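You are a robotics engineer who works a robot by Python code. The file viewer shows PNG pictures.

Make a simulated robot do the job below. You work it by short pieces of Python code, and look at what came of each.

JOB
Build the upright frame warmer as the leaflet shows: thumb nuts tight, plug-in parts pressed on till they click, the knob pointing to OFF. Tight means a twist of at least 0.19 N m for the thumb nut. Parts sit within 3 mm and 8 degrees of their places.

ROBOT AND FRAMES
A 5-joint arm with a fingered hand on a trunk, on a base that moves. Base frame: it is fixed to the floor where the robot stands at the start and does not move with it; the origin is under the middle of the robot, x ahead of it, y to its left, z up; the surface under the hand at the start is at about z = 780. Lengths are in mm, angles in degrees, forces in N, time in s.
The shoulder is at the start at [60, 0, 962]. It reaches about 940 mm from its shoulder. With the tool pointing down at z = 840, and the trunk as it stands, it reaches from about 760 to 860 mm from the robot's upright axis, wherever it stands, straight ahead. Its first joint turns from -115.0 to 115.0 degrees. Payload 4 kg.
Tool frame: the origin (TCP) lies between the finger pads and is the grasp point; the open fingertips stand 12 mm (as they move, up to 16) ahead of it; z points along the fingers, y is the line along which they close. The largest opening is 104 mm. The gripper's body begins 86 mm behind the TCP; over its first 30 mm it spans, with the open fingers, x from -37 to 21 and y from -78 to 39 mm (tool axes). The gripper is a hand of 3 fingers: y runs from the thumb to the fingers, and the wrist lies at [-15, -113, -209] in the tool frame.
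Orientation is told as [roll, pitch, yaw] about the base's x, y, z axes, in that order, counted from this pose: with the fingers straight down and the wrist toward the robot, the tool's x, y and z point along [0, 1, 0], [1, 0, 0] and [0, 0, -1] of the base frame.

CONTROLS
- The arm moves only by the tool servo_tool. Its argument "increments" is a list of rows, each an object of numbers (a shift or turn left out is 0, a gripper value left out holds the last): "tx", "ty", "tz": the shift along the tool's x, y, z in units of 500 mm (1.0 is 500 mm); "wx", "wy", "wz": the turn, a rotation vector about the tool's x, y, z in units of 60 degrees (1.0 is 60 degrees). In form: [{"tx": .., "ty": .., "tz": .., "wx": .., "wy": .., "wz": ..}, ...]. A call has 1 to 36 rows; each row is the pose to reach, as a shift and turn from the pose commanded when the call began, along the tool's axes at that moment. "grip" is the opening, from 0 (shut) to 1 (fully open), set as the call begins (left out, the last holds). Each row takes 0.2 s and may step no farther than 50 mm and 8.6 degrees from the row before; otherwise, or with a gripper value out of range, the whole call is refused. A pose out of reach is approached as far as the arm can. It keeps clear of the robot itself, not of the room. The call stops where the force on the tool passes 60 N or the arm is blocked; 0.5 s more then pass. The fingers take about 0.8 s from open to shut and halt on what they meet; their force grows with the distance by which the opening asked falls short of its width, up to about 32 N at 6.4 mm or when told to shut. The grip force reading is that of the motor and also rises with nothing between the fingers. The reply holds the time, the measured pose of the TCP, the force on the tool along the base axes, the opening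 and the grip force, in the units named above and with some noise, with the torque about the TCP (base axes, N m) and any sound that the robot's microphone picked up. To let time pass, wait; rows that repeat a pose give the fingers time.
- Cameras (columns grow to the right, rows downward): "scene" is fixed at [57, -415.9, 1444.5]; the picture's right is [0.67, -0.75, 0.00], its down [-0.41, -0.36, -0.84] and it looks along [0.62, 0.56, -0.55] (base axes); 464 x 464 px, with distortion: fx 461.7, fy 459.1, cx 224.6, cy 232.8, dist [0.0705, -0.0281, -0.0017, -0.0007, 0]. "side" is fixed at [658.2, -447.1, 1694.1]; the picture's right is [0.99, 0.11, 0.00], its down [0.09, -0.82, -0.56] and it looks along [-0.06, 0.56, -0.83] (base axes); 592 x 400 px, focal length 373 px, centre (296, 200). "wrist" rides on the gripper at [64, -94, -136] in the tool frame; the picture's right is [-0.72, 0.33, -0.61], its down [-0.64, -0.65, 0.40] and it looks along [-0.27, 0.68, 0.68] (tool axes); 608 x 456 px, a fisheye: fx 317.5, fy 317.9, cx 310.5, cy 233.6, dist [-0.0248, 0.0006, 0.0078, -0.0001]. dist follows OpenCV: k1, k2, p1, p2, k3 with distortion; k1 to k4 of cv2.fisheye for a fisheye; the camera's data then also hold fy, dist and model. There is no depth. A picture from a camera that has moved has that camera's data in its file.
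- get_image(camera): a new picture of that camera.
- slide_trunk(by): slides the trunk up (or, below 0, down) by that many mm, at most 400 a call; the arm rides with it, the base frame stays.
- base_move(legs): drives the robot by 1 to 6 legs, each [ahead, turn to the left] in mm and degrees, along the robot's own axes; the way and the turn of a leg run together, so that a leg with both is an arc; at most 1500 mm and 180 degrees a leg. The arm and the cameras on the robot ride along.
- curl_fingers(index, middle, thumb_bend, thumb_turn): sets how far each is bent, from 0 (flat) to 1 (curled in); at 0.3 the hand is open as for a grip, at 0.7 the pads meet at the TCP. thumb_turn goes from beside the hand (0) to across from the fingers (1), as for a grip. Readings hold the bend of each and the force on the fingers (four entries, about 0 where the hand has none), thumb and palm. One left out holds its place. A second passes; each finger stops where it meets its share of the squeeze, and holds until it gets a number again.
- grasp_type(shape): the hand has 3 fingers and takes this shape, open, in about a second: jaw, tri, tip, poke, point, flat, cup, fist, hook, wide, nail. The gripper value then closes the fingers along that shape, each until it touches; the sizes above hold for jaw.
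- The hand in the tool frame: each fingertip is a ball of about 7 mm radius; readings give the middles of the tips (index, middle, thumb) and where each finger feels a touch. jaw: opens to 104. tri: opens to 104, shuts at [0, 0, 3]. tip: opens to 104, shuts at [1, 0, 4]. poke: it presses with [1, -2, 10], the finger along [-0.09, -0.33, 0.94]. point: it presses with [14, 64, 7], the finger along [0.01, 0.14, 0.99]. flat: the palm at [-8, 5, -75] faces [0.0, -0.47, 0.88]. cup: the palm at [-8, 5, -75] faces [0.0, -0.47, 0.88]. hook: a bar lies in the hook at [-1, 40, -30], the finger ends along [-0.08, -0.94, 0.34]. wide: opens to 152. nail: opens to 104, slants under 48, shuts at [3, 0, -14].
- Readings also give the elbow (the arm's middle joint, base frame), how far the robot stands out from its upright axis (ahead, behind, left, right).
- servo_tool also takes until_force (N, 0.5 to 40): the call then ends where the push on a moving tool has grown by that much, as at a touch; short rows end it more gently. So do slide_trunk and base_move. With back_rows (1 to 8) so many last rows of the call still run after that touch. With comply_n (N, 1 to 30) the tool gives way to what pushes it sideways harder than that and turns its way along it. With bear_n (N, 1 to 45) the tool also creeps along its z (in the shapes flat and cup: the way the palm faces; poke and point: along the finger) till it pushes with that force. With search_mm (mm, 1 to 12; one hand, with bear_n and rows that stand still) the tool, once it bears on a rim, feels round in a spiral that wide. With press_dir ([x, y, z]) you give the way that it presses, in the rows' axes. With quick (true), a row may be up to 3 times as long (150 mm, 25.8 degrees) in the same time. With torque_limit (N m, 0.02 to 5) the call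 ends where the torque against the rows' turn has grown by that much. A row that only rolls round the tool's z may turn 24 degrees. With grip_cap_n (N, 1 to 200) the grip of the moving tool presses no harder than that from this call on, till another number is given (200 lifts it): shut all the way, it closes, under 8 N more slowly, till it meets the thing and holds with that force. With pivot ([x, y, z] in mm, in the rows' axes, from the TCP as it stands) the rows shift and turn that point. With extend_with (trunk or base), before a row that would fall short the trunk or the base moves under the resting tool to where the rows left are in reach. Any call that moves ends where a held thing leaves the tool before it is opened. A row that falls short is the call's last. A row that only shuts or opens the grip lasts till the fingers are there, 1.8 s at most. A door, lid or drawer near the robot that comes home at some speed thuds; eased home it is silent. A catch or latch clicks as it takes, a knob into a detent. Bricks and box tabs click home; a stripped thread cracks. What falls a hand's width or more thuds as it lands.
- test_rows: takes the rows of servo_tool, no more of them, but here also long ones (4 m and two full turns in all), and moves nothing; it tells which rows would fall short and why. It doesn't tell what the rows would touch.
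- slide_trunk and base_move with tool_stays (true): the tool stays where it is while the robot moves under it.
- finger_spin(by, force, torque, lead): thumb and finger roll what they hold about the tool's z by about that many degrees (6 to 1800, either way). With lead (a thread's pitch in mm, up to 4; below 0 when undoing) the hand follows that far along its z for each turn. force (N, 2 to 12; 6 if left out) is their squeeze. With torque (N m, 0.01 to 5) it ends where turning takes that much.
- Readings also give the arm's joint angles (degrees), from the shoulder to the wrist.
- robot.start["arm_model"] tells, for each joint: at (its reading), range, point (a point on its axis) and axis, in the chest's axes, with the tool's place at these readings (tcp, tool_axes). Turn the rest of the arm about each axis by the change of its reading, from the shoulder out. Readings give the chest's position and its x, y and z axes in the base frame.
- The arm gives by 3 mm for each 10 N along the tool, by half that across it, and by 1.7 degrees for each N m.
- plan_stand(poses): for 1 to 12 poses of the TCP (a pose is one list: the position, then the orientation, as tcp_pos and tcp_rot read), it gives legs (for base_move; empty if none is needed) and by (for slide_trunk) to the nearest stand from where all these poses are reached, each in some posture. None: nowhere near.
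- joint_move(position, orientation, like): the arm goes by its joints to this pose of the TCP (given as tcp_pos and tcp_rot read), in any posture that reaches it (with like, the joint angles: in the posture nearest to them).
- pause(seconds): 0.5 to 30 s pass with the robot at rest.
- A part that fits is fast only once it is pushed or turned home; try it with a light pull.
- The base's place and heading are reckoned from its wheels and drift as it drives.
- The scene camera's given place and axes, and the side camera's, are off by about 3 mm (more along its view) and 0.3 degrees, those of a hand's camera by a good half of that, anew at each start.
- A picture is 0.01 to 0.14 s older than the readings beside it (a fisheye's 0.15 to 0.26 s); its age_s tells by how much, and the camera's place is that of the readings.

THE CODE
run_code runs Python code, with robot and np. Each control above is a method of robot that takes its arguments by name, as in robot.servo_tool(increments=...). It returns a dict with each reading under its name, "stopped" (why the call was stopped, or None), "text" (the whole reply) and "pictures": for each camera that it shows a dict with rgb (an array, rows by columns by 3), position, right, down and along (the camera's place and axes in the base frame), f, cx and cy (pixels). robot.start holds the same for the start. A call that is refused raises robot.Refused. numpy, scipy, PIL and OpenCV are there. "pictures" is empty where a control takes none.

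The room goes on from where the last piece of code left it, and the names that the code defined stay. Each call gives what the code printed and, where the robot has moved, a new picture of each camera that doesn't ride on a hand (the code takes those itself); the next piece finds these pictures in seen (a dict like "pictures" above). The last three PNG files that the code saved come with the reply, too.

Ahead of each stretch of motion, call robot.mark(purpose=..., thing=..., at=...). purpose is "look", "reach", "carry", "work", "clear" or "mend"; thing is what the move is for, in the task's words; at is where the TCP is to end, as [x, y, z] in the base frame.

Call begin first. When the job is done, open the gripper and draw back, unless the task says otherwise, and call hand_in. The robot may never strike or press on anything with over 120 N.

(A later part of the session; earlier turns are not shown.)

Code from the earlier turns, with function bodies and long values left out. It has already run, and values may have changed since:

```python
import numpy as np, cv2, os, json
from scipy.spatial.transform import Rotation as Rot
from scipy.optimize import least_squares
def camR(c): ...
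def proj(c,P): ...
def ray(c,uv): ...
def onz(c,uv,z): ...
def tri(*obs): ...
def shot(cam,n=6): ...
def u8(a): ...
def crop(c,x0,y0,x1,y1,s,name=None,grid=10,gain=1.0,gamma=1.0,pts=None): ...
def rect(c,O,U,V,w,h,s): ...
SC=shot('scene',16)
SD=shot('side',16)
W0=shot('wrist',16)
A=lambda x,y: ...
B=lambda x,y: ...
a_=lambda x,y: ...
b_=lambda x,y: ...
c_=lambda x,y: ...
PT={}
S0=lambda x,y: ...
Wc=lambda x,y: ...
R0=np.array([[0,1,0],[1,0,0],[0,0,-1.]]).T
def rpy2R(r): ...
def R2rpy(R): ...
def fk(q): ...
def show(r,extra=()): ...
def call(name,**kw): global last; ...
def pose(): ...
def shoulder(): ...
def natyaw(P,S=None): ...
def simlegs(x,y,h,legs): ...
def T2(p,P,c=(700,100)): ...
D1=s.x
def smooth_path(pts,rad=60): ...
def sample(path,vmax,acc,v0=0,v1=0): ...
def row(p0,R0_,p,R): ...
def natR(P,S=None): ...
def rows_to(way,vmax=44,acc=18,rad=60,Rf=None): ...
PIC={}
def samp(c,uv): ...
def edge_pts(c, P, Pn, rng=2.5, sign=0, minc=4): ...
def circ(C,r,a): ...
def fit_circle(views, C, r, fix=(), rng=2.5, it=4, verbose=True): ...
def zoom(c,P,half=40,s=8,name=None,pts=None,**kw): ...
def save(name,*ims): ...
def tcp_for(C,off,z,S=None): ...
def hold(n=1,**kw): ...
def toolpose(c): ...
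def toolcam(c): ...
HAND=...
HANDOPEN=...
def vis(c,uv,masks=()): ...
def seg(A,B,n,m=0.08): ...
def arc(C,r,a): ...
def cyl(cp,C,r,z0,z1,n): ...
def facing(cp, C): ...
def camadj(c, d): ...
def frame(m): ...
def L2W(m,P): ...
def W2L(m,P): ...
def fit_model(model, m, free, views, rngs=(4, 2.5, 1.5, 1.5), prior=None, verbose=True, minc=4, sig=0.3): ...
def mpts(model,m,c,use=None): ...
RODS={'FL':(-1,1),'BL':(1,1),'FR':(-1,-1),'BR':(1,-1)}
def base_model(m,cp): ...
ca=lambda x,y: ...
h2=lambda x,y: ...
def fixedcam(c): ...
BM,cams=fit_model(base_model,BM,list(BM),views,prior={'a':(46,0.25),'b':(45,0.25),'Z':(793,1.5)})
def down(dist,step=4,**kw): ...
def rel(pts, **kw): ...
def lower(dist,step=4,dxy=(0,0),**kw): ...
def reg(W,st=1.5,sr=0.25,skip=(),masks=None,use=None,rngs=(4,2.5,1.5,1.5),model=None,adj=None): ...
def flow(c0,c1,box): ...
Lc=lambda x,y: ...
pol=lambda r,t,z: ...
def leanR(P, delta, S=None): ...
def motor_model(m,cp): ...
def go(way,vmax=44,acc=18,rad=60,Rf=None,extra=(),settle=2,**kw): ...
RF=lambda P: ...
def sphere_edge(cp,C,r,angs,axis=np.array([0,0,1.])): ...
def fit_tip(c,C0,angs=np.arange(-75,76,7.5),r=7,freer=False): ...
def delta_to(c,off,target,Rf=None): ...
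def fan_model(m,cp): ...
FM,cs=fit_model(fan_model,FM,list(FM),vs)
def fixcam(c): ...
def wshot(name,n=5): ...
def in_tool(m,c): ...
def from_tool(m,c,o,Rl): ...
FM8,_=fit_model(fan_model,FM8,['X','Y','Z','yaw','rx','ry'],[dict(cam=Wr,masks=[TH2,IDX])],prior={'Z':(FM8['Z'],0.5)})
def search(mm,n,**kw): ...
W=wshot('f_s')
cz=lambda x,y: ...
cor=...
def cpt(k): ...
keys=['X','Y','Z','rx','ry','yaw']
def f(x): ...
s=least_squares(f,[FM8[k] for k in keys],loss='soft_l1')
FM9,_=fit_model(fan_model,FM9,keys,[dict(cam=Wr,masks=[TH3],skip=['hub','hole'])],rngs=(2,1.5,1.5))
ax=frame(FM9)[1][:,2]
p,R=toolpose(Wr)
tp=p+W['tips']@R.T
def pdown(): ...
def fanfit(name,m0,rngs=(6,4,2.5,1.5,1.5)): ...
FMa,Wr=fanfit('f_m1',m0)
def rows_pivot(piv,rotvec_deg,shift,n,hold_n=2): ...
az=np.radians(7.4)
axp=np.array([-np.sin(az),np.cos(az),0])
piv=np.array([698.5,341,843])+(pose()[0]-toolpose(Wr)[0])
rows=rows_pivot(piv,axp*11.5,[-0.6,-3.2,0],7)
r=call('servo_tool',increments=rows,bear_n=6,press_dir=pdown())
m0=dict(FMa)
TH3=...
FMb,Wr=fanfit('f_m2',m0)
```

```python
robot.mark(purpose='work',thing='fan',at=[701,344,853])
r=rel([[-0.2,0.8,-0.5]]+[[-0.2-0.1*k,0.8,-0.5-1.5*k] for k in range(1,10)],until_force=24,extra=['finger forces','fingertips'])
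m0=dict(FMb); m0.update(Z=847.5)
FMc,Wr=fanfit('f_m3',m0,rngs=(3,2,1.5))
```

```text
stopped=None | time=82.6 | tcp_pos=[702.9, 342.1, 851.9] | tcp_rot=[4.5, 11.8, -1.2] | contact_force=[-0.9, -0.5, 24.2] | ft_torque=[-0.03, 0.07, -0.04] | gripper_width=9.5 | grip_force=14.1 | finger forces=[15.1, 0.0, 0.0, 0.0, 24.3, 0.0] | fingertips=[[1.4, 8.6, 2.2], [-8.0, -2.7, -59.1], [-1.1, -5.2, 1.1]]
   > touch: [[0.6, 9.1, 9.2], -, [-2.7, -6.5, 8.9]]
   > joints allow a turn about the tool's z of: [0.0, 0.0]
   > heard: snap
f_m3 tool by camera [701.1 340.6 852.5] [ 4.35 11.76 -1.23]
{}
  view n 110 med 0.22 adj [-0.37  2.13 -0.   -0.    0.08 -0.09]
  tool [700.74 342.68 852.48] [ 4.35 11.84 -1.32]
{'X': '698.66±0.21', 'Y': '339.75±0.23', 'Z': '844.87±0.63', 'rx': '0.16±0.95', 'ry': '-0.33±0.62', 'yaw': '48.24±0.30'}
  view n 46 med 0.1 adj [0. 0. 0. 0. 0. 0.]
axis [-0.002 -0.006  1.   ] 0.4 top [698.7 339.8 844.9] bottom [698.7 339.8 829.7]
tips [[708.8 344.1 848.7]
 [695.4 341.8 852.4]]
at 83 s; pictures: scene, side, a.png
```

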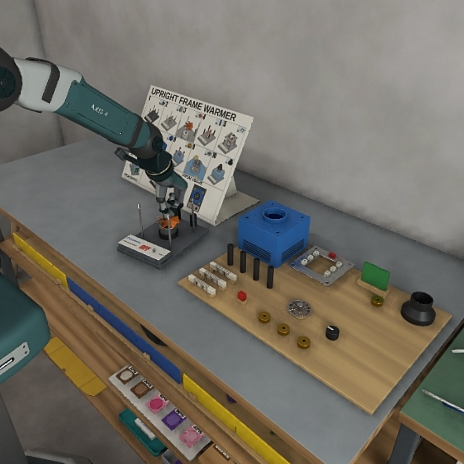

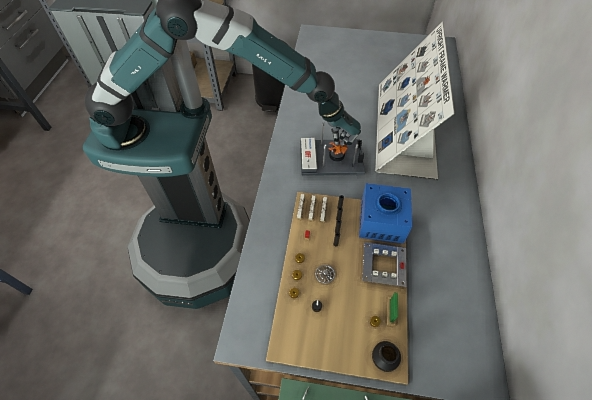

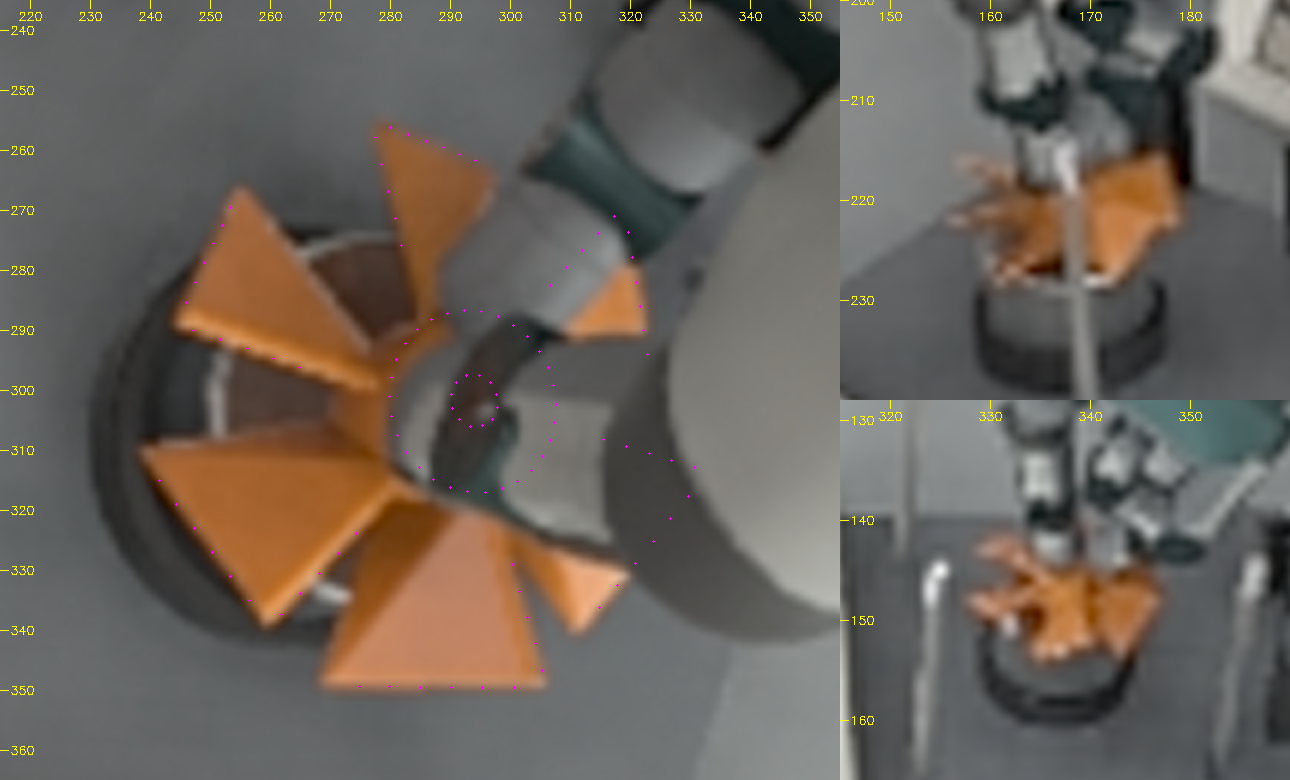

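```python
def tube_model(m,cp):
    E={}; f=facing(cp,(0,0))
    for j,e in enumerate(cyl(cp,(0,0),m['r'],3,m['h']-3,10)): E[f'side{j}']=e
    E['top']=arc([0,0,m['h']],m['r'],f+180+np.arange(-70,71,14)); E['bot']=arc([0,0,0],m['r'],f+np.arange(-70,71,14))
    return E
SP=[]
for i in range(1,5):
    P=T2(D1,PT[f'sp{i}'])+[-2.9,2.0,0]
    m=dict(X=P[0],Y=P[1],Z=787.5,yaw=0,r=6,h=57)
    names=['m_carry','m_ring','m_done','f_pre']
    m,_=fit_model(tube_model,m,['X','Y','Z','r','h'],[dict(cam=PIC[n],masks=[HAND]) for n in names],rngs=(4,3,2,1.5),prior={'Z':(787.5,1)})
    SP.append(m)
save('a.png',*[crop(PIC[n],*b,5,pts=np.concatenate([mpts(tube_model,m,PIC[n]) for m in SP]),gamma=0.7) for n,b in [('m_carry',(280,360,420,456)),('m_ring',(370,360,510,456))]])
crop(PIC['m_carry'],250,360,420,456,8,'b.png',gamma=0.5)
```

```text
{'X': '715.10±0.28', 'Y': '147.68±0.51', 'Z': '789.14±0.58', 'r': '6.56±0.10', 'h': '55.02±0.40'}
  view n 38 med 0.13 adj [0. 0. 0. 0. 0. 0.]
  view n 42 med 0.09 adj [0. 0. 0. 0. 0. 0.]
  view n 27 med 0.17 adj [0. 0. 0. 0. 0. 0.]
  view n 31 med 0.87 adj [0. 0. 0. 0. 0. 0.]
{'X': '713.29±0.28', 'Y': '107.70±0.60', 'Z': '789.17±0.60', 'r': '6.56±0.11', 'h': '54.83±0.40'}
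  view n 42 med 0.15 adj [0. 0. 0. 0. 0. 0.]
  view n 42 med 0.12 adj [0. 0. 0. 0. 0. 0.]
  view n 24 med 0.13 adj [0. 0. 0. 0. 0. 0.]
  view n 34 med 0.9 adj [0. 0. 0. 0. 0. 0.]
{'X': '711.64±0.30', 'Y': '67.21±0.72', 'Z': '788.77±0.67', 'r': '6.60±0.13', 'h': '54.82±0.46'}
  view n 42 med 0.12 adj [0. 0. 0. 0. 0. 0.]
  view n 24 med 0.1 adj [0. 0. 0. 0. 0. 0.]
  view n 6 med 0.05 adj [0. 0. 0. 0. 0. 0.]
  view n 35 med 0.79 adj [0. 0. 0. 0. 0. 0.]
{'X': '709.98±0.44', 'Y': '26.37±1.15', 'Z': '787.79±1.00', 'r': '6.61±0.20', 'h': '54.71±0.64'}
  view n 42 med 0.09 adj [0. 0. 0. 0. 0. 0.]
  view n 0 med None adj [0. 0. 0. 0. 0. 0.]
  view n 0 med None adj [0. 0. 0. 0. 0. 0.]
  view n 24 med 0.81 adj [0. 0. 0. 0. 0. 0.]
at 83 s; pictures: a.png, b.png
```

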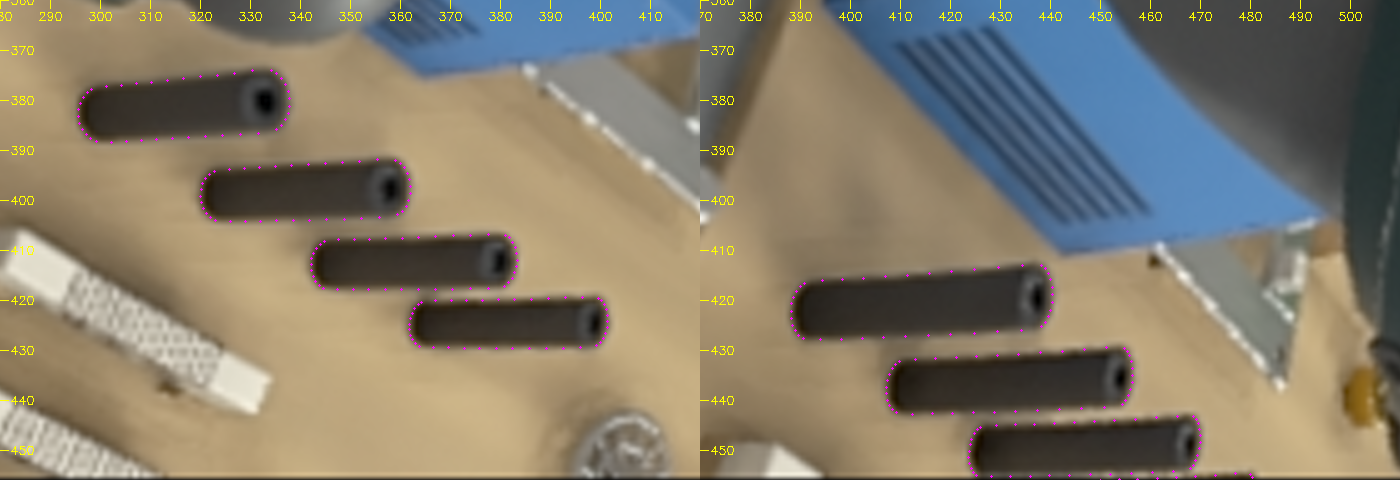

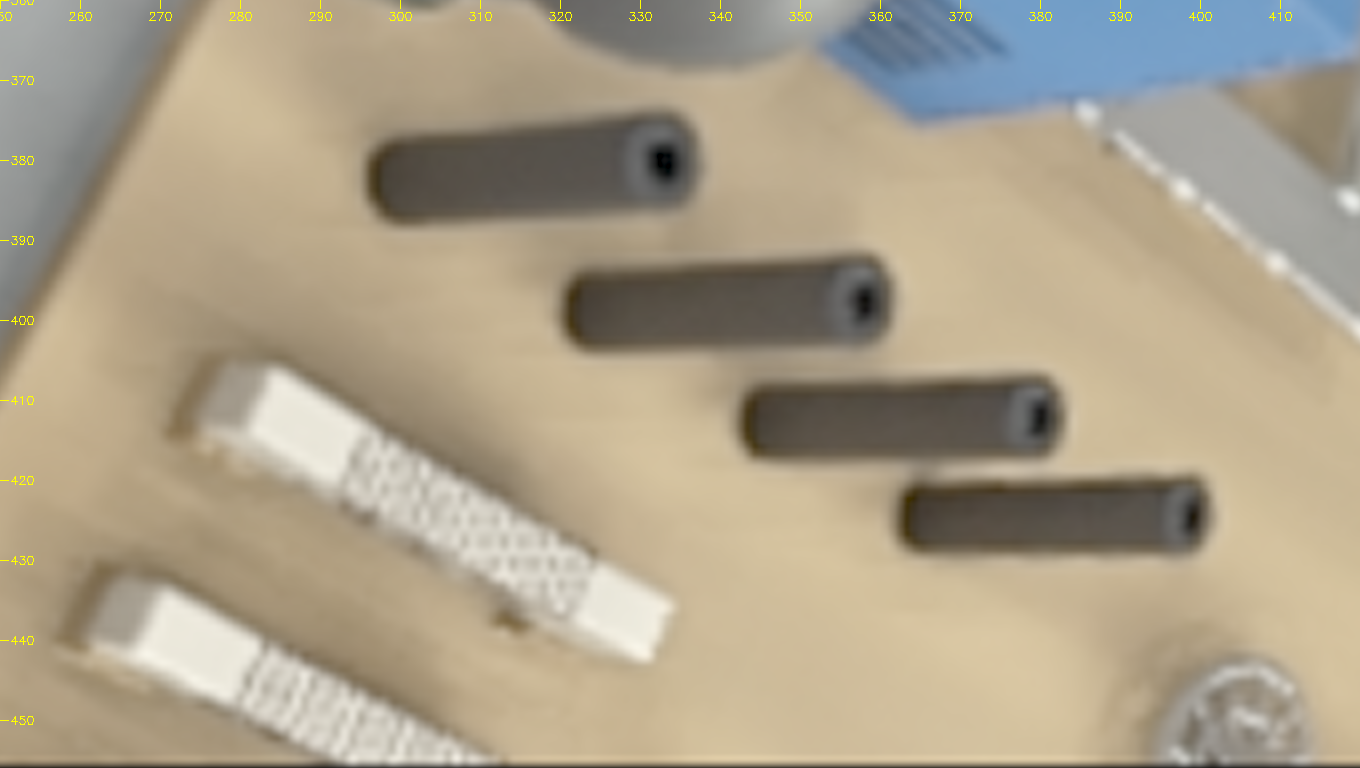

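```python
robot.mark(purpose='clear',thing='fan',at=[700,335,930])
p,_=pose()
r=go([[p[0],p[1],885],[p[0],p[1]-6,938]],vmax=34,acc=14,settle=1)
W=wshot('f_done'); Wr=reg(W,skip=['rodBR','tipBR','ring_i','ring_t'])
m0=dict(FMc); m0.update(X=697.9,Y=341.2,Z=846.8)
FMd,_=fit_model(fan_model,m0,keys,[dict(cam=Wr,masks=[TH3])],prior={'X':(697.9,0.4),'Y':(341.2,0.4)})
r=call('grasp_type',shape='tri'); show(r,['fingertips','bend'])
def hood_model(m,cp):
    E={}; a,b,h=m['a'],m['b'],m['h']; c=[(-a,b),(a,b),(a,-b),(-a,-b)]; nm=['L','B','R','F']; nrm=[(0,1),(1,0),(0,-1),(-1,0)]
    visb=[np.dot(np.array(cp[:2])-np.array(c[i]),nrm[i])>0 for i in range(4)]
    for i in range(4):
        E['top'+nm[i]]=seg((*c[i],h),(*c[(i+1)%4],h),12)
        if visb[i]: E['bot'+nm[i]]=seg((*c[i],0),(*c[(i+1)%4],0),12)
        if visb[i] or visb[i-1]: E['vert'+nm[i-1]+nm[i]]=seg((*c[i],0),(*c[i],h),10)
    for k,(sx,sy) in RODS.items(): E['hole'+k]=arc([sx*m['ha'],sy*m['hb'],h],m['hr'],np.arange(0,360,45))
    f=facing(cp,(0,0)); E['neck_t']=arc([0,0,h+m['nh']],m['nr'],f+180+np.arange(-80,81,16)); E['neck_b']=arc([0,0,h],m['nr'],f+np.arange(-70,71,14))
    E['neck_i']=arc([0,0,h+m['nh']],m['ni'],f+np.arange(-70,71,14))
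    return E
HM=dict(X=835.8,Y=123.4,Z=787,yaw=-2.7,a=58,b=57,h=89.5,ha=46,hb=45.3,hr=3.2,nr=28,nh=10,ni=24)
HM,cs=fit_model(hood_model,HM,[k for k in HM if k!='Z'],[dict(cam=SC,st=0.5,sr=0.05),dict(cam=SD,st=1,sr=0.1),dict(cam=W0,st=3,sr=0.2)],rngs=(3,2,1.5,1.5))
save('a.png',crop(cs[0],230,190,320,275,7,pts=mpts(hood_model,HM,cs[0])),crop(cs[2],350,345,465,456,6,pts=mpts(hood_model,HM,cs[2])))
crop(Wr,130,200,330,430,4,'b.png',gamma=0.7,pts=mpts(fan_model,FMd,Wr))
```

```text
stopped=stopped in row 6: the held thing left the tool; the commanded pose is now the measured one | time=84.4 | tcp_pos=[701.5, 336.9, 927.8] | tcp_rot=[0.1, 0.5, 6.8] | contact_force=[-0.1, 0.6, -0.4] | ft_torque=[-0.03, 0.02, -0.02] | gripper_width=0.0 | grip_force=0.1
   > joints allow a turn about the tool's z of: [0.0, 0.0]
   > stopped in row 6: the held thing left the tool; the commanded pose is now the measured one
f_done tool by camera [700.5 336.5 927. ] [0.01 0.51 6.83]
{}
  view n 140 med 0.17 adj [-0.56 -0.83  0.46 -0.02  0.12 -0.1 ]
  tool [699.98 335.71 927.5 ] [0.01 0.64 6.72]
{'X': '697.95±0.37', 'Y': '341.27±0.32', 'Z': '844.78±0.92', 'rx': '6.00±1.99', 'ry': '8.98±1.75', 'yaw': '45.75±0.84'}
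  view n 29 med 0.33 adj [0. 0. 0. 0. 0. 0.]
stopped=None | time=85.3 | tcp_pos=[701.5, 336.9, 927.6] | tcp_rot=[0.1, 0.5, 6.8] | contact_force=[-0.6, -0.3, -0.3] | ft_torque=[-0.02, 0.01, 0.03] | gripper_width=97.1 | grip_force=0.0 | fingertips=[[6.4, 54.2, 3.8], [-8.4, 56.6, 4.7], [0.5, -55.0, 3.1]] | bend=[0.33, 0.32, 0.32, 0.98]
{'X': '836.19±1.24', 'Y': '123.53±1.12', 'yaw': '-2.20±0.18', 'a': '60.95±0.24', 'b': '60.80±0.20', 'h': '88.64±0.42', 'ha': '46.15±0.33', 'hb': '46.24±0.32', 'hr': '3.27±0.22', 'nr': '25.36±0.65', 'nh': '10.39±0.64', 'ni': '25.16±0.65'}
  view n 147 med 0.14 adj [-0.06  0.01  0.02  0.    0.    0.01]
  view n 144 med 0.18 adj [ 0.12 -0.2  -0.22 -0.04  0.   -0.03]
  view n 145 med 0.09 adj [ 1.25  1.59 -2.72 -0.01  0.02  0.06]
at 85 s; pictures: scene, side, a.png, b.png
```

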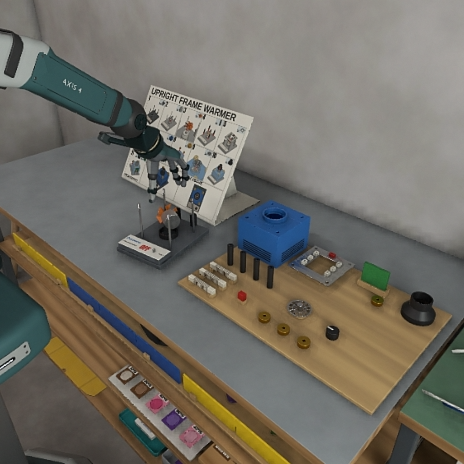

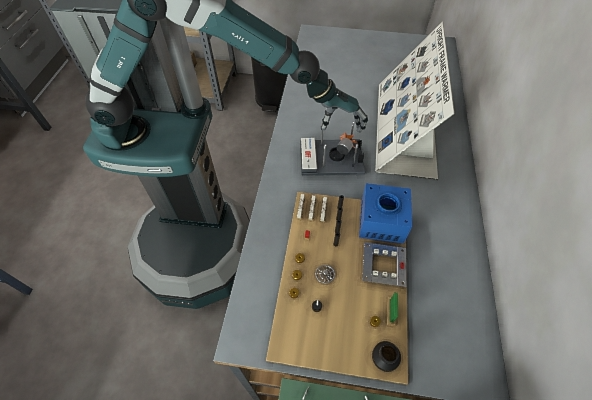

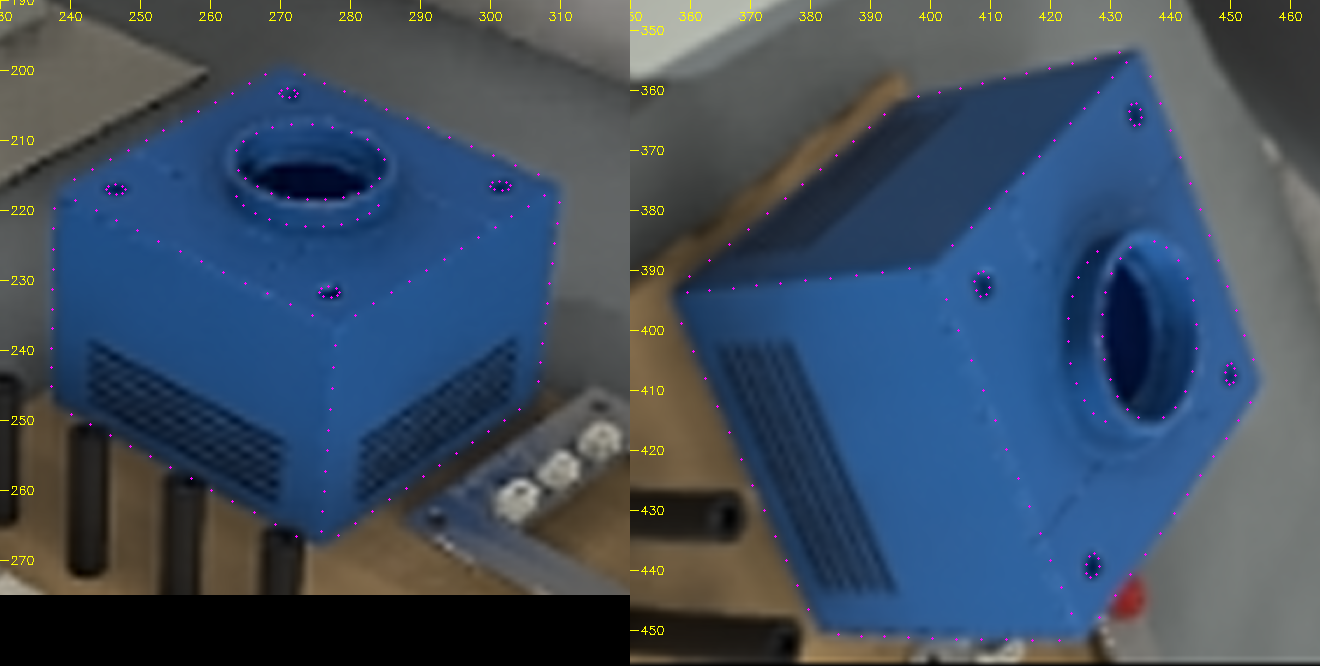

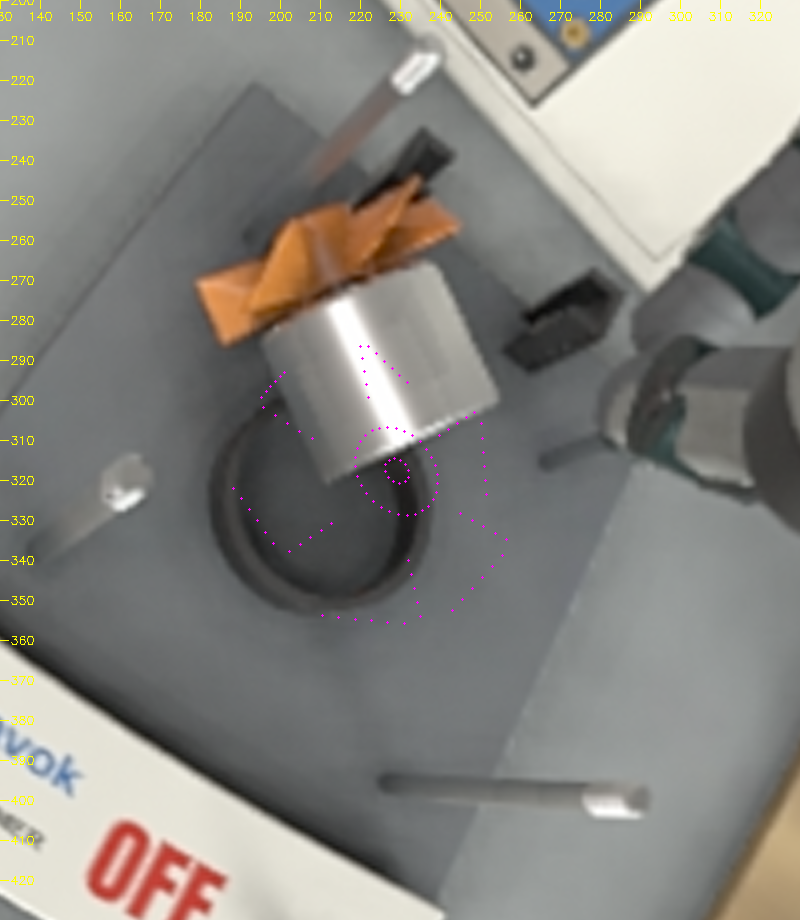

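```python
W=wshot('d1',6); Wr=reg(W,masks=[HANDOPEN,np.array([(170,240),(260,230),(265,330),(190,330)])],skip=['ring_i','ring_t','rodBL'])
SCn=shot('scene',12); SDn=shot('side',12)
print(flow(SC,SCn,(114,236,168,270)),flow(SD,SDn,(297,134,318,176)))
crop(Wr,150,190,300,370,6,'a.png',gamma=0.7)
save('b.png',crop(SCn,140,185,200,250,13,gamma=0.7),crop(SDn,315,115,375,175,13,gamma=0.7))
```

```text
d1 tool by camera [700.5 336.5 926.9] [0.01 0.53 6.83]
{}
  view n 112 med 0.16 adj [-0.5  -0.8   0.35 -0.    0.17 -0.1 ]
  tool [700.   335.75 927.25] [0.03 0.7  6.73]
(0.999, array([-0.01,  0.  ]), 0.05) (0.999, array([-0.01,  0.  ]), 0.1)
at 86 s; pictures: a.png, b.png
```

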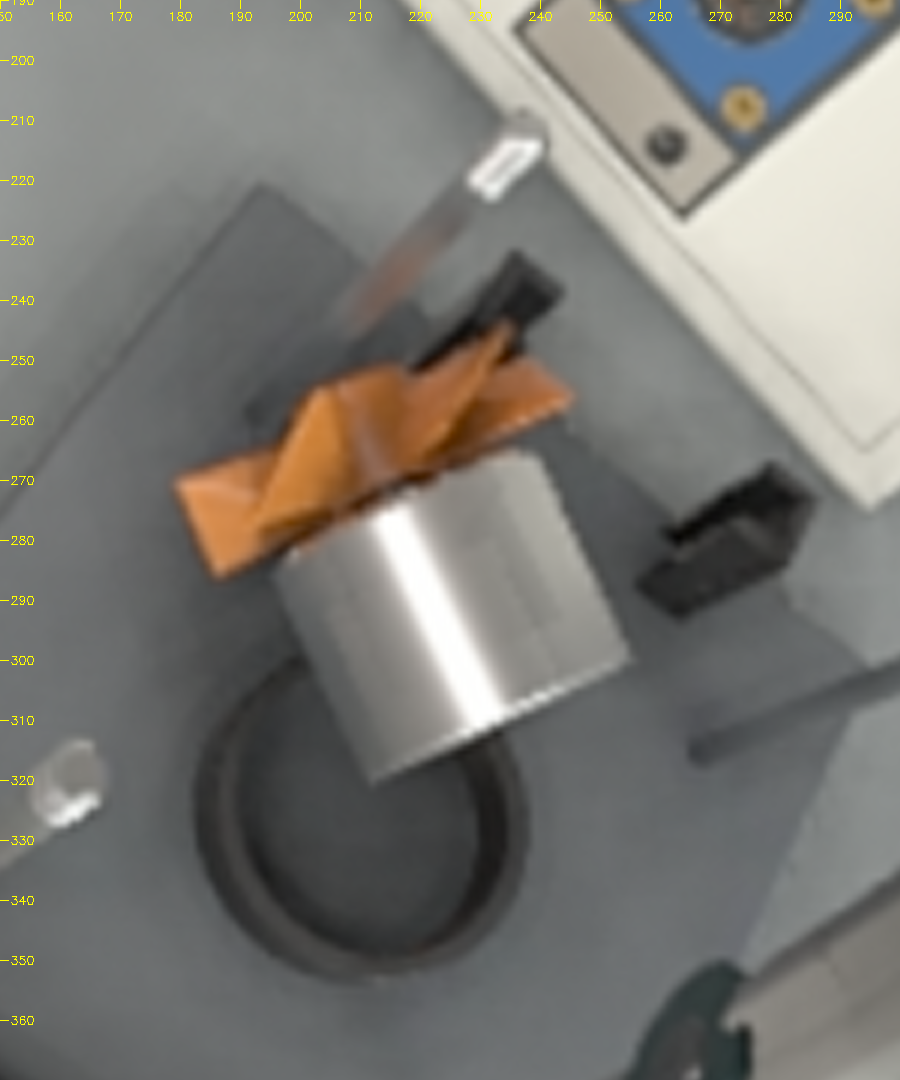

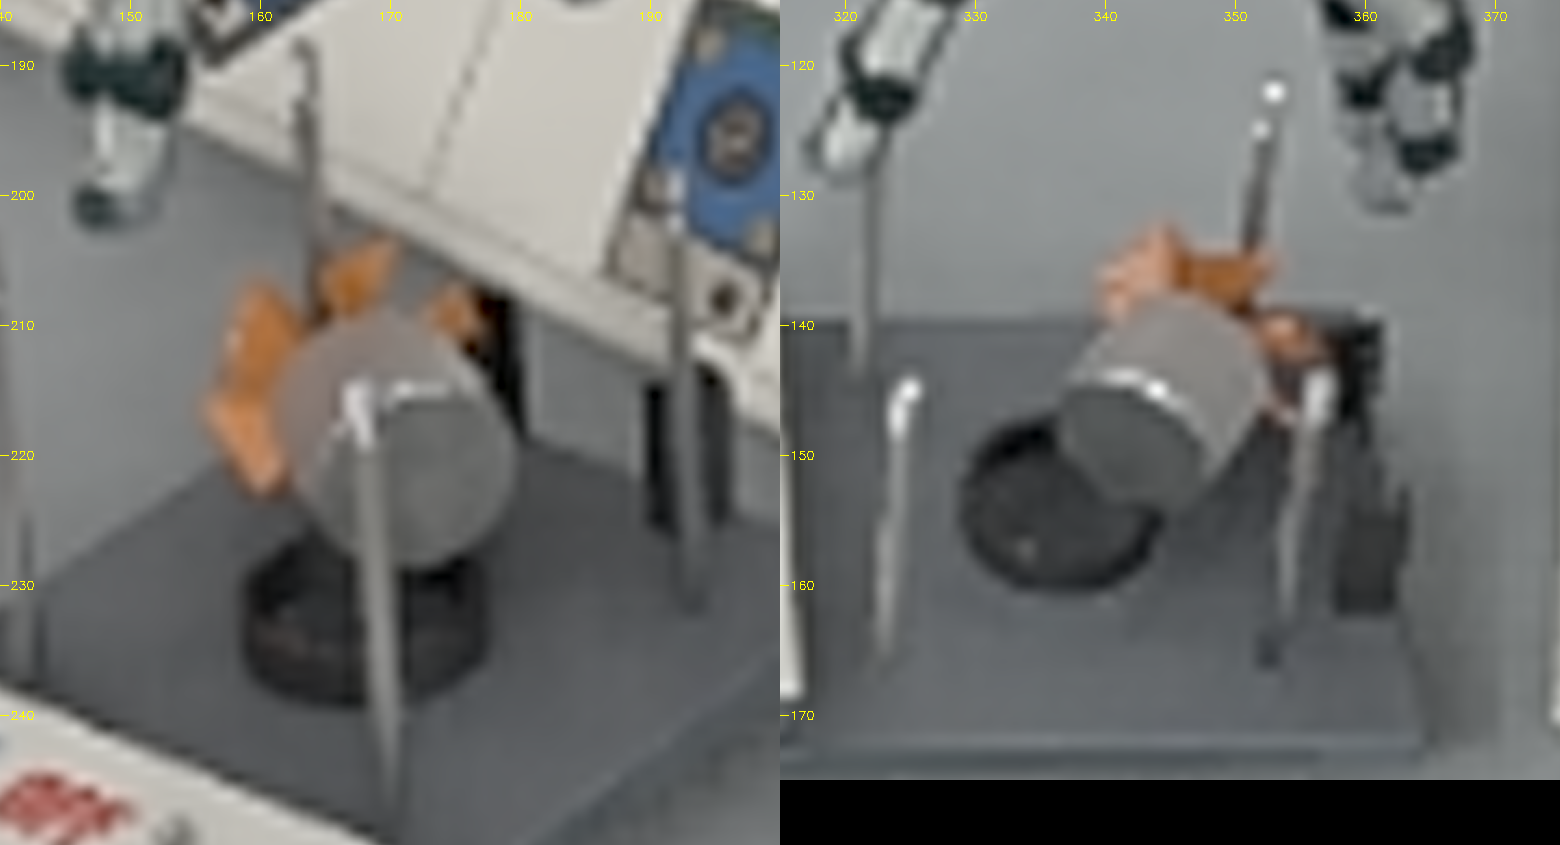

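```python
def cyl_model(m,cp):
    # motor with its top face at z=0 and bottom at z=-L
    E={}; f=facing(cp,(0,0))
    for j,e in enumerate(cyl(cp,(0,0),m['r'],-m['L']+2,-2,10)): E[f'side{j}']=e
    E['botnear']=arc([0,0,-m['L']],m['r'],f+np.arange(-80,81,10)); 
    if cp[2]<-m['L']-40: E['botfar']=arc([0,0,-m['L']],m['r'],f+180+np.arange(-80,81,10))
    E['topnear']=arc([0,0,0],m['r'],f+np.arange(-70,71,10))
    return E
SC1,SD1=fixedcam(SCn),fixedcam(SDn)
_,(SC1,SD1)=fit_model(base_model,BM,[],[dict(cam=SC1,st=6,sr=0.3,use=['panel','side','back','ring_b'],adj=[0,5,3,0,0,0]),dict(cam=SD1,st=6,sr=0.3,use=['panel','side','ring_b'],adj=[-3,4.5,2,0,0,0])],rngs=(2,1.5,1.5))
FIX={'scene':{k:SC1[k] for k in ('position','right','down','along')},'side':{k:SD1[k] for k in ('position','right','down','along')}}
def fshot(cam,n=6): c=shot(cam,n); c.update(FIX[cam]); return c
Pb,e=tri((Wr,(150+503/6,190+722/6)),(SC1,(140+425/13,185+480/13)),(SD1,(315+(1130-780)/13,115+445/13))); print('bottom centre',Pb,e)
UM=dict(X=Pb[0]+32*np.cos(0.96),Y=Pb[1]+32*np.sin(0.96),Z=Pb[2],rx=0,ry=90,yaw=55,r=20.2,L=32)
UM,_=fit_model(cyl_model,UM,['X','Y','Z','ry','yaw','L'],[dict(cam=Wr,rs=1.5),dict(cam=SC1,rs=0.7),dict(cam=SD1,rs=0.7)],rngs=(4,3,2,1.5))
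u=frame(UM)[1][:,2]; print('axis',u.round(3),'mid',L2W(UM,[0,0,-16]).round(1),'in base frame',W2L(BM,L2W(UM,[[0,0,-32],[0,0,-16],[0,0,0],[0,0,19]])).round(1))
save('a.png',crop(Wr,150,190,300,370,4.5,gamma=0.7,pts=mpts(cyl_model,UM,Wr)),crop(SC1,145,195,195,245,13,gamma=0.7,pts=mpts(cyl_model,UM,SC1)))
# finger links seen from the wrist camera, laid on the plane x=0 of the tool
TC=toolcam(PIC['f_hover']); g=[[0,y,z] for y in range(-60,71,10) for z in range(-100,11,10)]
im=crop(TC,230,130,470,400,4.5,gamma=0.6,pts=g)
for q in g:
    if q[1]%20==0 and q[2]%20==0:
        uv=proj(TC,q); cv2.putText(im,f"{q[1]},{q[2]}",(int((uv[0]-230)*4.5)+3,int((uv[1]-130)*4.5)),0,0.38,(255,0,255),1)
save('b.png',im)
```

```text
{}
  view n 95 med 0.1 adj [1.36 6.13 1.   0.02 0.01 0.15]
  view n 89 med 0.16 adj [-1.7   3.79  0.21  0.07  0.13 -0.02]
bottom centre [712.32722371 338.55860031 829.38237033] [array([-0. ,  0.4]), array([-0.1, -0. ]), array([0.1, 0. ])]
{'X': '725.28±0.23', 'Y': '368.98±0.29', 'Z': '829.43±0.41', 'ry': '88.48±0.87', 'yaw': '66.59±0.54', 'L': '32.41±0.22'}
  view n 51 med 0.16 adj [0. 0. 0. 0. 0. 0.]
  view n 65 med 0.22 adj [0. 0. 0. 0. 0. 0.]
  view n 68 med 0.18 adj [0. 0. 0. 0. 0. 0.]
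axis [0.397 0.917 0.027] mid [718.9 354.3 829. ] in base frame [[14.7 -4.  31.8]
 [23.   9.7 32.2]
 [31.2 23.5 32.6]
 [40.9 39.8 33.1]]
at 86 s; pictures: a.png, b.png
```

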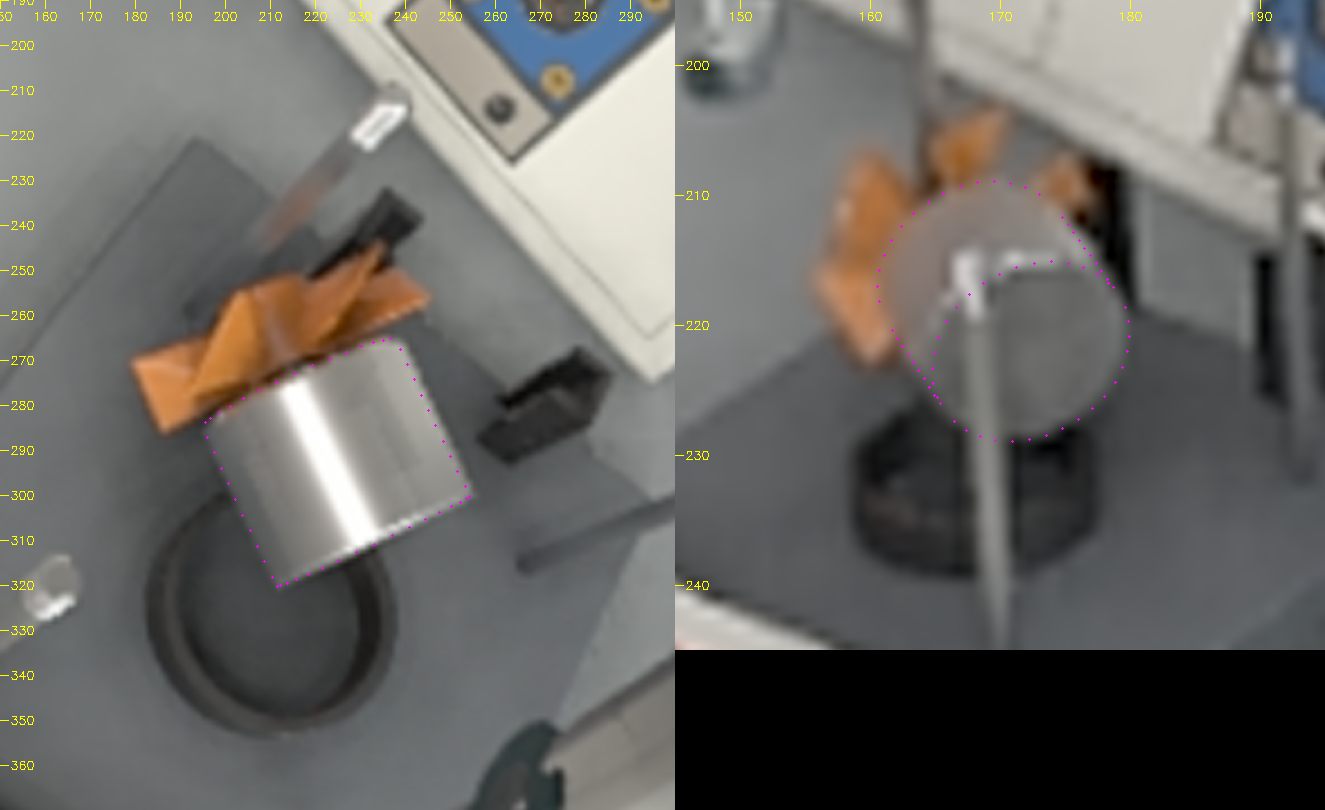

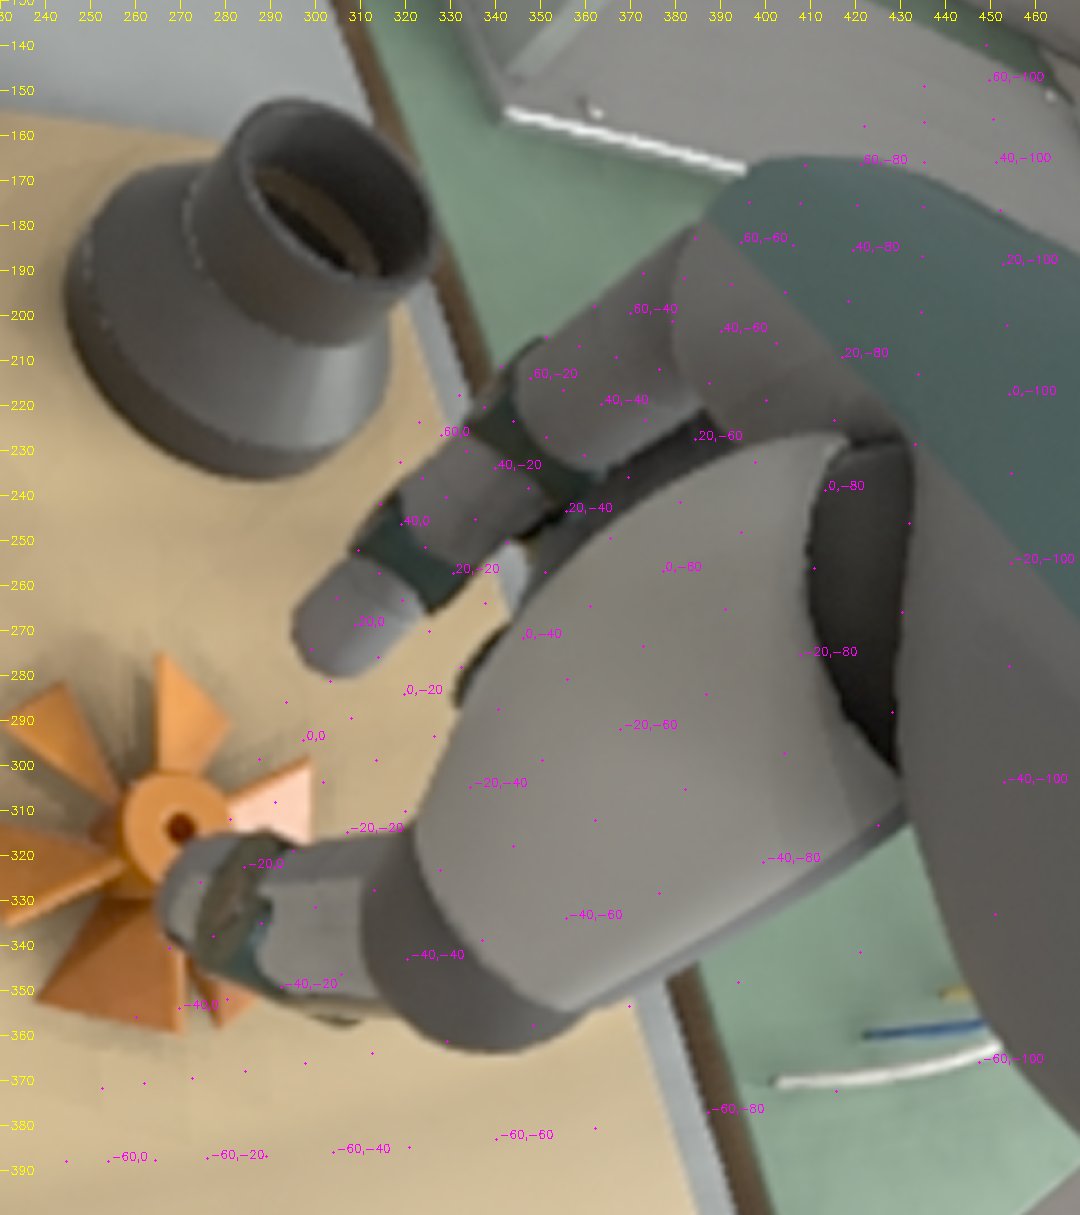

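```python
AT=np.array([0,.6018,.7986]); WT=np.array([-15,-113,-209.])
def armR(P,theta,rho,S=None):
    # last axis theta from straight down (outward), rolled by rho about it; theta=37, rho=0 is the plain pose
    S=shoulder() if S is None else S
    Rl=Rot.from_euler('y',-(theta-37),degrees=True).as_matrix()@R0@Rot.from_rotvec(AT*np.radians(rho)).as_matrix()
    w=Rl@WT; d=np.asarray(P,float)[:2]-S[:2]
    return Rot.from_rotvec([0,0,np.arctan2(d[1],d[0])+np.arcsin(w[1]/np.linalg.norm(d))]).as_matrix()@Rl
def hand_pts(yt,shape='tip'):
    t=(yt-21)/38; out=[]
    def cap(a,b,r,n=6): out.extend([[*(np.array(a)+(np.array(b)-np.array(a))*s),r] for s in np.linspace(0,1,n)])
    for x in ([0] if shape=='tip' else [6,-11]):
        J=[(x,yt,4),(x,30+36*t,-8-3*t),(x+1,39+25*t,-28-7*t),(8 if x>=0 else -13,32,-70)]
        for a,b,r in zip(J,J[1:],(7.5,8.5,9)): cap(a,b,r)
    if shape=='tip':
        J=[(-13,32,-70),(-11,31,-27),(-9,8,-33),(-8,-3,-55)]
        for a,b in zip(J,J[1:]): cap(a,b,8.5)
    J=[(0,-yt-1,3),(0,-31-28*t,-11-3*t),(0,-37-7*t,-48),(2,-27,-85)]
    for a,b,r in zip(J,J[1:],(8.5,10,14)): cap(a,b,r)
    for x in (-18,-2,14):
        cap((x,31,-72),(x,-20,-95),10); cap((x,31,-72),(x,0,-119),10)
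    for x in (-27,11): cap((x,-68,-112),(x,29,-96),10,8)
    cap(WT+AT*120,WT,42); cap((64,-94,-136),(40,-100,-170),24,3)
    return np.array(out)
def clear_rods(P,R,H,detail=False):
    Q=W2L(BM,P+H[:,:3]@R.T); r=H[:,3]; d={}
    for k,(sx,sy) in RODS.items(): d[k]=(np.hypot(np.hypot(Q[:,0]-46*sx,Q[:,1]-45.7*sy),np.maximum(Q[:,2]-99.5,0))-3-r).min()
    for s in (1,-1):
        q=np.maximum(np.abs(Q-[74,28*s,18])-[8,7,18],0); d['g%d'%s]=(np.linalg.norm(q,axis=1)-r).min()
    d['floor']=(Q[:,2]-12*(np.hypot(Q[:,0],Q[:,1])<32)-r).min()
    return d
mid=L2W(UM,[0,0,-16]); H=hand_pts(34); res=[]
for th in range(0,46,3):
    for rho in range(0,60,2):
        R=armR(mid,th,rho); e=np.degrees(np.arcsin(R[:,1]@u))
        if abs(e)>4: continue
        P=mid-R@[0,0,4.5]; d=clear_rods(P,R,H)
        Q=W2L(UM,P+H[:,:3]@R.T); d['fan']=(np.hypot(np.maximum(np.hypot(Q[:,0],Q[:,1])-30,0),np.maximum(np.abs(Q[:,2]-10)-6.5,0))-H[:,3]).min()
        res.append((th,rho,round(e,1),round(np.degrees(np.arcsin(-R[2,1])),1),round(np.degrees(np.arccos(-R[2,2])),1),round(np.degrees(np.arccos(-(R@AT)@u)),1),{k:int(v) for k,v in d.items()}))
for q in res:
    if abs(q[2])<1.2: print([float(x) for x in q[:6]],q[6])
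```

```text
[0.0, 28.0, 0.9, 37.0, 37.0, 88.5] {'FL': 39, 'BL': 25, 'FR': 65, 'BR': 8, 'g1': 23, 'g-1': -5, 'floor': 4, 'fan': 11}
[0.0, 30.0, -0.8, 37.0, 37.0, 88.5] {'FL': 39, 'BL': 25, 'FR': 64, 'BR': 6, 'g1': 24, 'g-1': -7, 'floor': 4, 'fan': 11}
[3.0, 30.0, 0.1, 34.4, 34.4, 90.0] {'FL': 38, 'BL': 27, 'FR': 59, 'BR': 4, 'g1': 23, 'g-1': -7, 'floor': 5, 'fan': 11}
[6.0, 30.0, 1.0, 31.8, 31.9, 91.5] {'FL': 37, 'BL': 29, 'FR': 55, 'BR': 2, 'g1': 23, 'g-1': -7, 'floor': 7, 'fan': 11}
[6.0, 32.0, -0.6, 31.9, 32.0, 91.5] {'FL': 37, 'BL': 29, 'FR': 53, 'BR': 0, 'g1': 24, 'g-1': -8, 'floor': 7, 'fan': 11}
[9.0, 32.0, 0.2, 29.2, 29.7, 93.0] {'FL': 36, 'BL': 31, 'FR': 49, 'BR': -2, 'g1': 23, 'g-1': -7, 'floor': 8, 'fan': 11}
[12.0, 32.0, 1.0, 26.6, 27.5, 94.5] {'FL': 35, 'BL': 33, 'FR': 44, 'BR': -3, 'g1': 23, 'g-1': -5, 'floor': 9, 'fan': 11}
[12.0, 34.0, -0.7, 26.8, 27.8, 94.5] {'FL': 35, 'BL': 33, 'FR': 43, 'BR': -5, 'g1': 24, 'g-1': -7, 'floor': 9, 'fan': 11}
[15.0, 34.0, 0.0, 24.2, 25.8, 96.0] {'FL': 34, 'BL': 36, 'FR': 38, 'BR': -6, 'g1': 23, 'g-1': -6, 'floor': 11, 'fan': 11}
[18.0, 34.0, 0.7, 21.6, 24.0, 97.4] {'FL': 32, 'BL': 38, 'FR': 33, 'BR': -8, 'g1': 23, 'g-1': -4, 'floor': 12, 'fan': 12}
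[18.0, 36.0, -1.0, 21.9, 24.5, 97.4] {'FL': 33, 'BL': 38, 'FR': 32, 'BR': -10, 'g1': 24, 'g-1': -5, 'floor': 12, 'fan': 11}
[21.0, 36.0, -0.4, 19.3, 23.1, 98.9] {'FL': 31, 'BL': 41, 'FR': 27, 'BR': -11, 'g1': 24, 'g-1': -4, 'floor': 13, 'fan': 11}
[24.0, 36.0, 0.2, 16.7, 21.9, 100.3] {'FL': 30, 'BL': 42, 'FR': 22, 'BR': -11, 'g1': 24, 'g-1': -2, 'floor': 15, 'fan': 12}
[27.0, 36.0, 0.6, 14.1, 21.2, 101.7] {'FL': 29, 'BL': 42, 'FR': 17, 'BR': -11, 'g1': 23, 'g-1': -1, 'floor': 16, 'fan': 12}
[27.0, 38.0, -1.0, 14.5, 22.0, 101.7] {'FL': 29, 'BL': 43, 'FR': 16, 'BR': -10, 'g1': 24, 'g-1': -1, 'floor': 16, 'fan': 11}
[30.0, 36.0, 1.0, 11.4, 20.8, 103.1] {'FL': 28, 'BL': 42, 'FR': 13, 'BR': -8, 'g1': 23, 'g-1': 0, 'floor': 18, 'fan': 11}
[30.0, 38.0, -0.6, 11.9, 21.8, 103.1] {'FL': 28, 'BL': 43, 'FR': 12, 'BR': -8, 'g1': 24, 'g-1': 0, 'floor': 18, 'fan': 11}
[33.0, 38.0, -0.2, 9.3, 21.9, 104.4] {'FL': 27, 'BL': 43, 'FR': 7, 'BR': -5, 'g1': 24, 'g-1': 0, 'floor': 18, 'fan': 11}
[36.0, 38.0, 0.0, 6.7, 22.4, 105.7] {'FL': 26, 'BL': 43, 'FR': 3, 'BR': -2, 'g1': 24, 'g-1': 1, 'floor': 17, 'fan': 12}
[39.0, 38.0, 0.2, 4.1, 23.2, 107.0] {'FL': 25, 'BL': 43, 'FR': 0, 'BR': 0, 'g1': 24, 'g-1': 2, 'floor': 15, 'fan': 12}
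[42.0, 38.0, 0.4, 1.5, 24.4, 108.3] {'FL': 24, 'BL': 43, 'FR': -4, 'BR': 2, 'g1': 24, 'g-1': 4, 'floor': 13, 'fan': 12}
[42.0, 40.0, -1.1, 2.2, 25.6, 108.2] {'FL': 24, 'BL': 43, 'FR': -5, 'BR': 2, 'g1': 25, 'g-1': 3, 'floor': 14, 'fan': 11}
[45.0, 38.0, 0.5, -1.1, 25.8, 109.5] {'FL': 23, 'BL': 43, 'FR': -7, 'BR': 5, 'g1': 24, 'g-1': 5, 'floor': 12, 'fan': 12}
[45.0, 40.0, -1.0, -0.4, 27.0, 109.4] {'FL': 23, 'BL': 43, 'FR': -8, 'BR': 4, 'g1': 25, 'g-1': 5, 'floor': 12, 'fan': 11}
at 86 s; pictures: none, as the robot has not moved
```

```python
H=hand_pts(33); res=[]
for th in range(6,46,3):
    for rho in range(0,50,2):
        R=armR(mid,th,rho); e=np.degrees(np.arcsin(R[:,1]@u))
        P=mid+1.0*u-R@[0,0,4.5]; d=clear_rods(P,R,H)
        Q=W2L(UM,P+H[:,:3]@R.T); d['fan']=(np.hypot(np.maximum(np.hypot(Q[:,0],Q[:,1])-30,0),np.maximum(np.abs(Q[:,2]-10)-6.5,0))-H[:,3]).min()
        res.append((th,rho,round(e,1),round(np.degrees(np.arcsin(-R[2,1])),1),round(np.degrees(np.arccos(-R[2,2])),1),round(np.degrees(np.arccos(-(R@AT)@u)),1),{k:int(v) for k,v in d.items()},min(v for k,v in d.items() if k!='fan')))
for lo in (3,6,9,12,15,18):
    q=max([q for q in res if lo<=q[2]<lo+3],key=lambda q:q[7]); print([float(x) for x in q[:6]],q[6])
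# card guides, from two wrist views
Wa=PIC['m_carry']; Wd=PIC['m_done']
save('a.png',crop(Wa,145,185,230,260,8,gamma=0.5),crop(Wd,215,238,300,313,8,gamma=0.5))
```

```text
[42.0, 32.0, 5.1, -0.3, 20.8, 108.4] {'FL': 25, 'BL': 39, 'FR': 0, 'BR': 1, 'g1': 20, 'g-1': 6, 'floor': 12, 'fan': 8}
[15.0, 24.0, 8.3, 23.1, 24.0, 96.0] {'FL': 35, 'BL': 33, 'FR': 45, 'BR': 4, 'g1': 18, 'g-1': 2, 'floor': 12, 'fan': 6}
[15.0, 20.0, 11.7, 22.8, 23.4, 96.1] {'FL': 35, 'BL': 32, 'FR': 47, 'BR': 8, 'g1': 15, 'g-1': 6, 'floor': 12, 'fan': 4}
[21.0, 18.0, 14.6, 16.8, 18.1, 99.1] {'FL': 33, 'BL': 30, 'FR': 39, 'BR': 9, 'g1': 14, 'g-1': 9, 'floor': 15, 'fan': 2}
[21.0, 14.0, 17.9, 16.5, 17.3, 99.1] {'FL': 33, 'BL': 27, 'FR': 41, 'BR': 13, 'g1': 11, 'g-1': 12, 'floor': 15, 'fan': 0}
[24.0, 14.0, 18.4, 13.6, 14.7, 100.6] {'FL': 32, 'BL': 26, 'FR': 36, 'BR': 12, 'g1': 11, 'g-1': 12, 'floor': 17, 'fan': 0}
at 86 s; pictures: a.png
```

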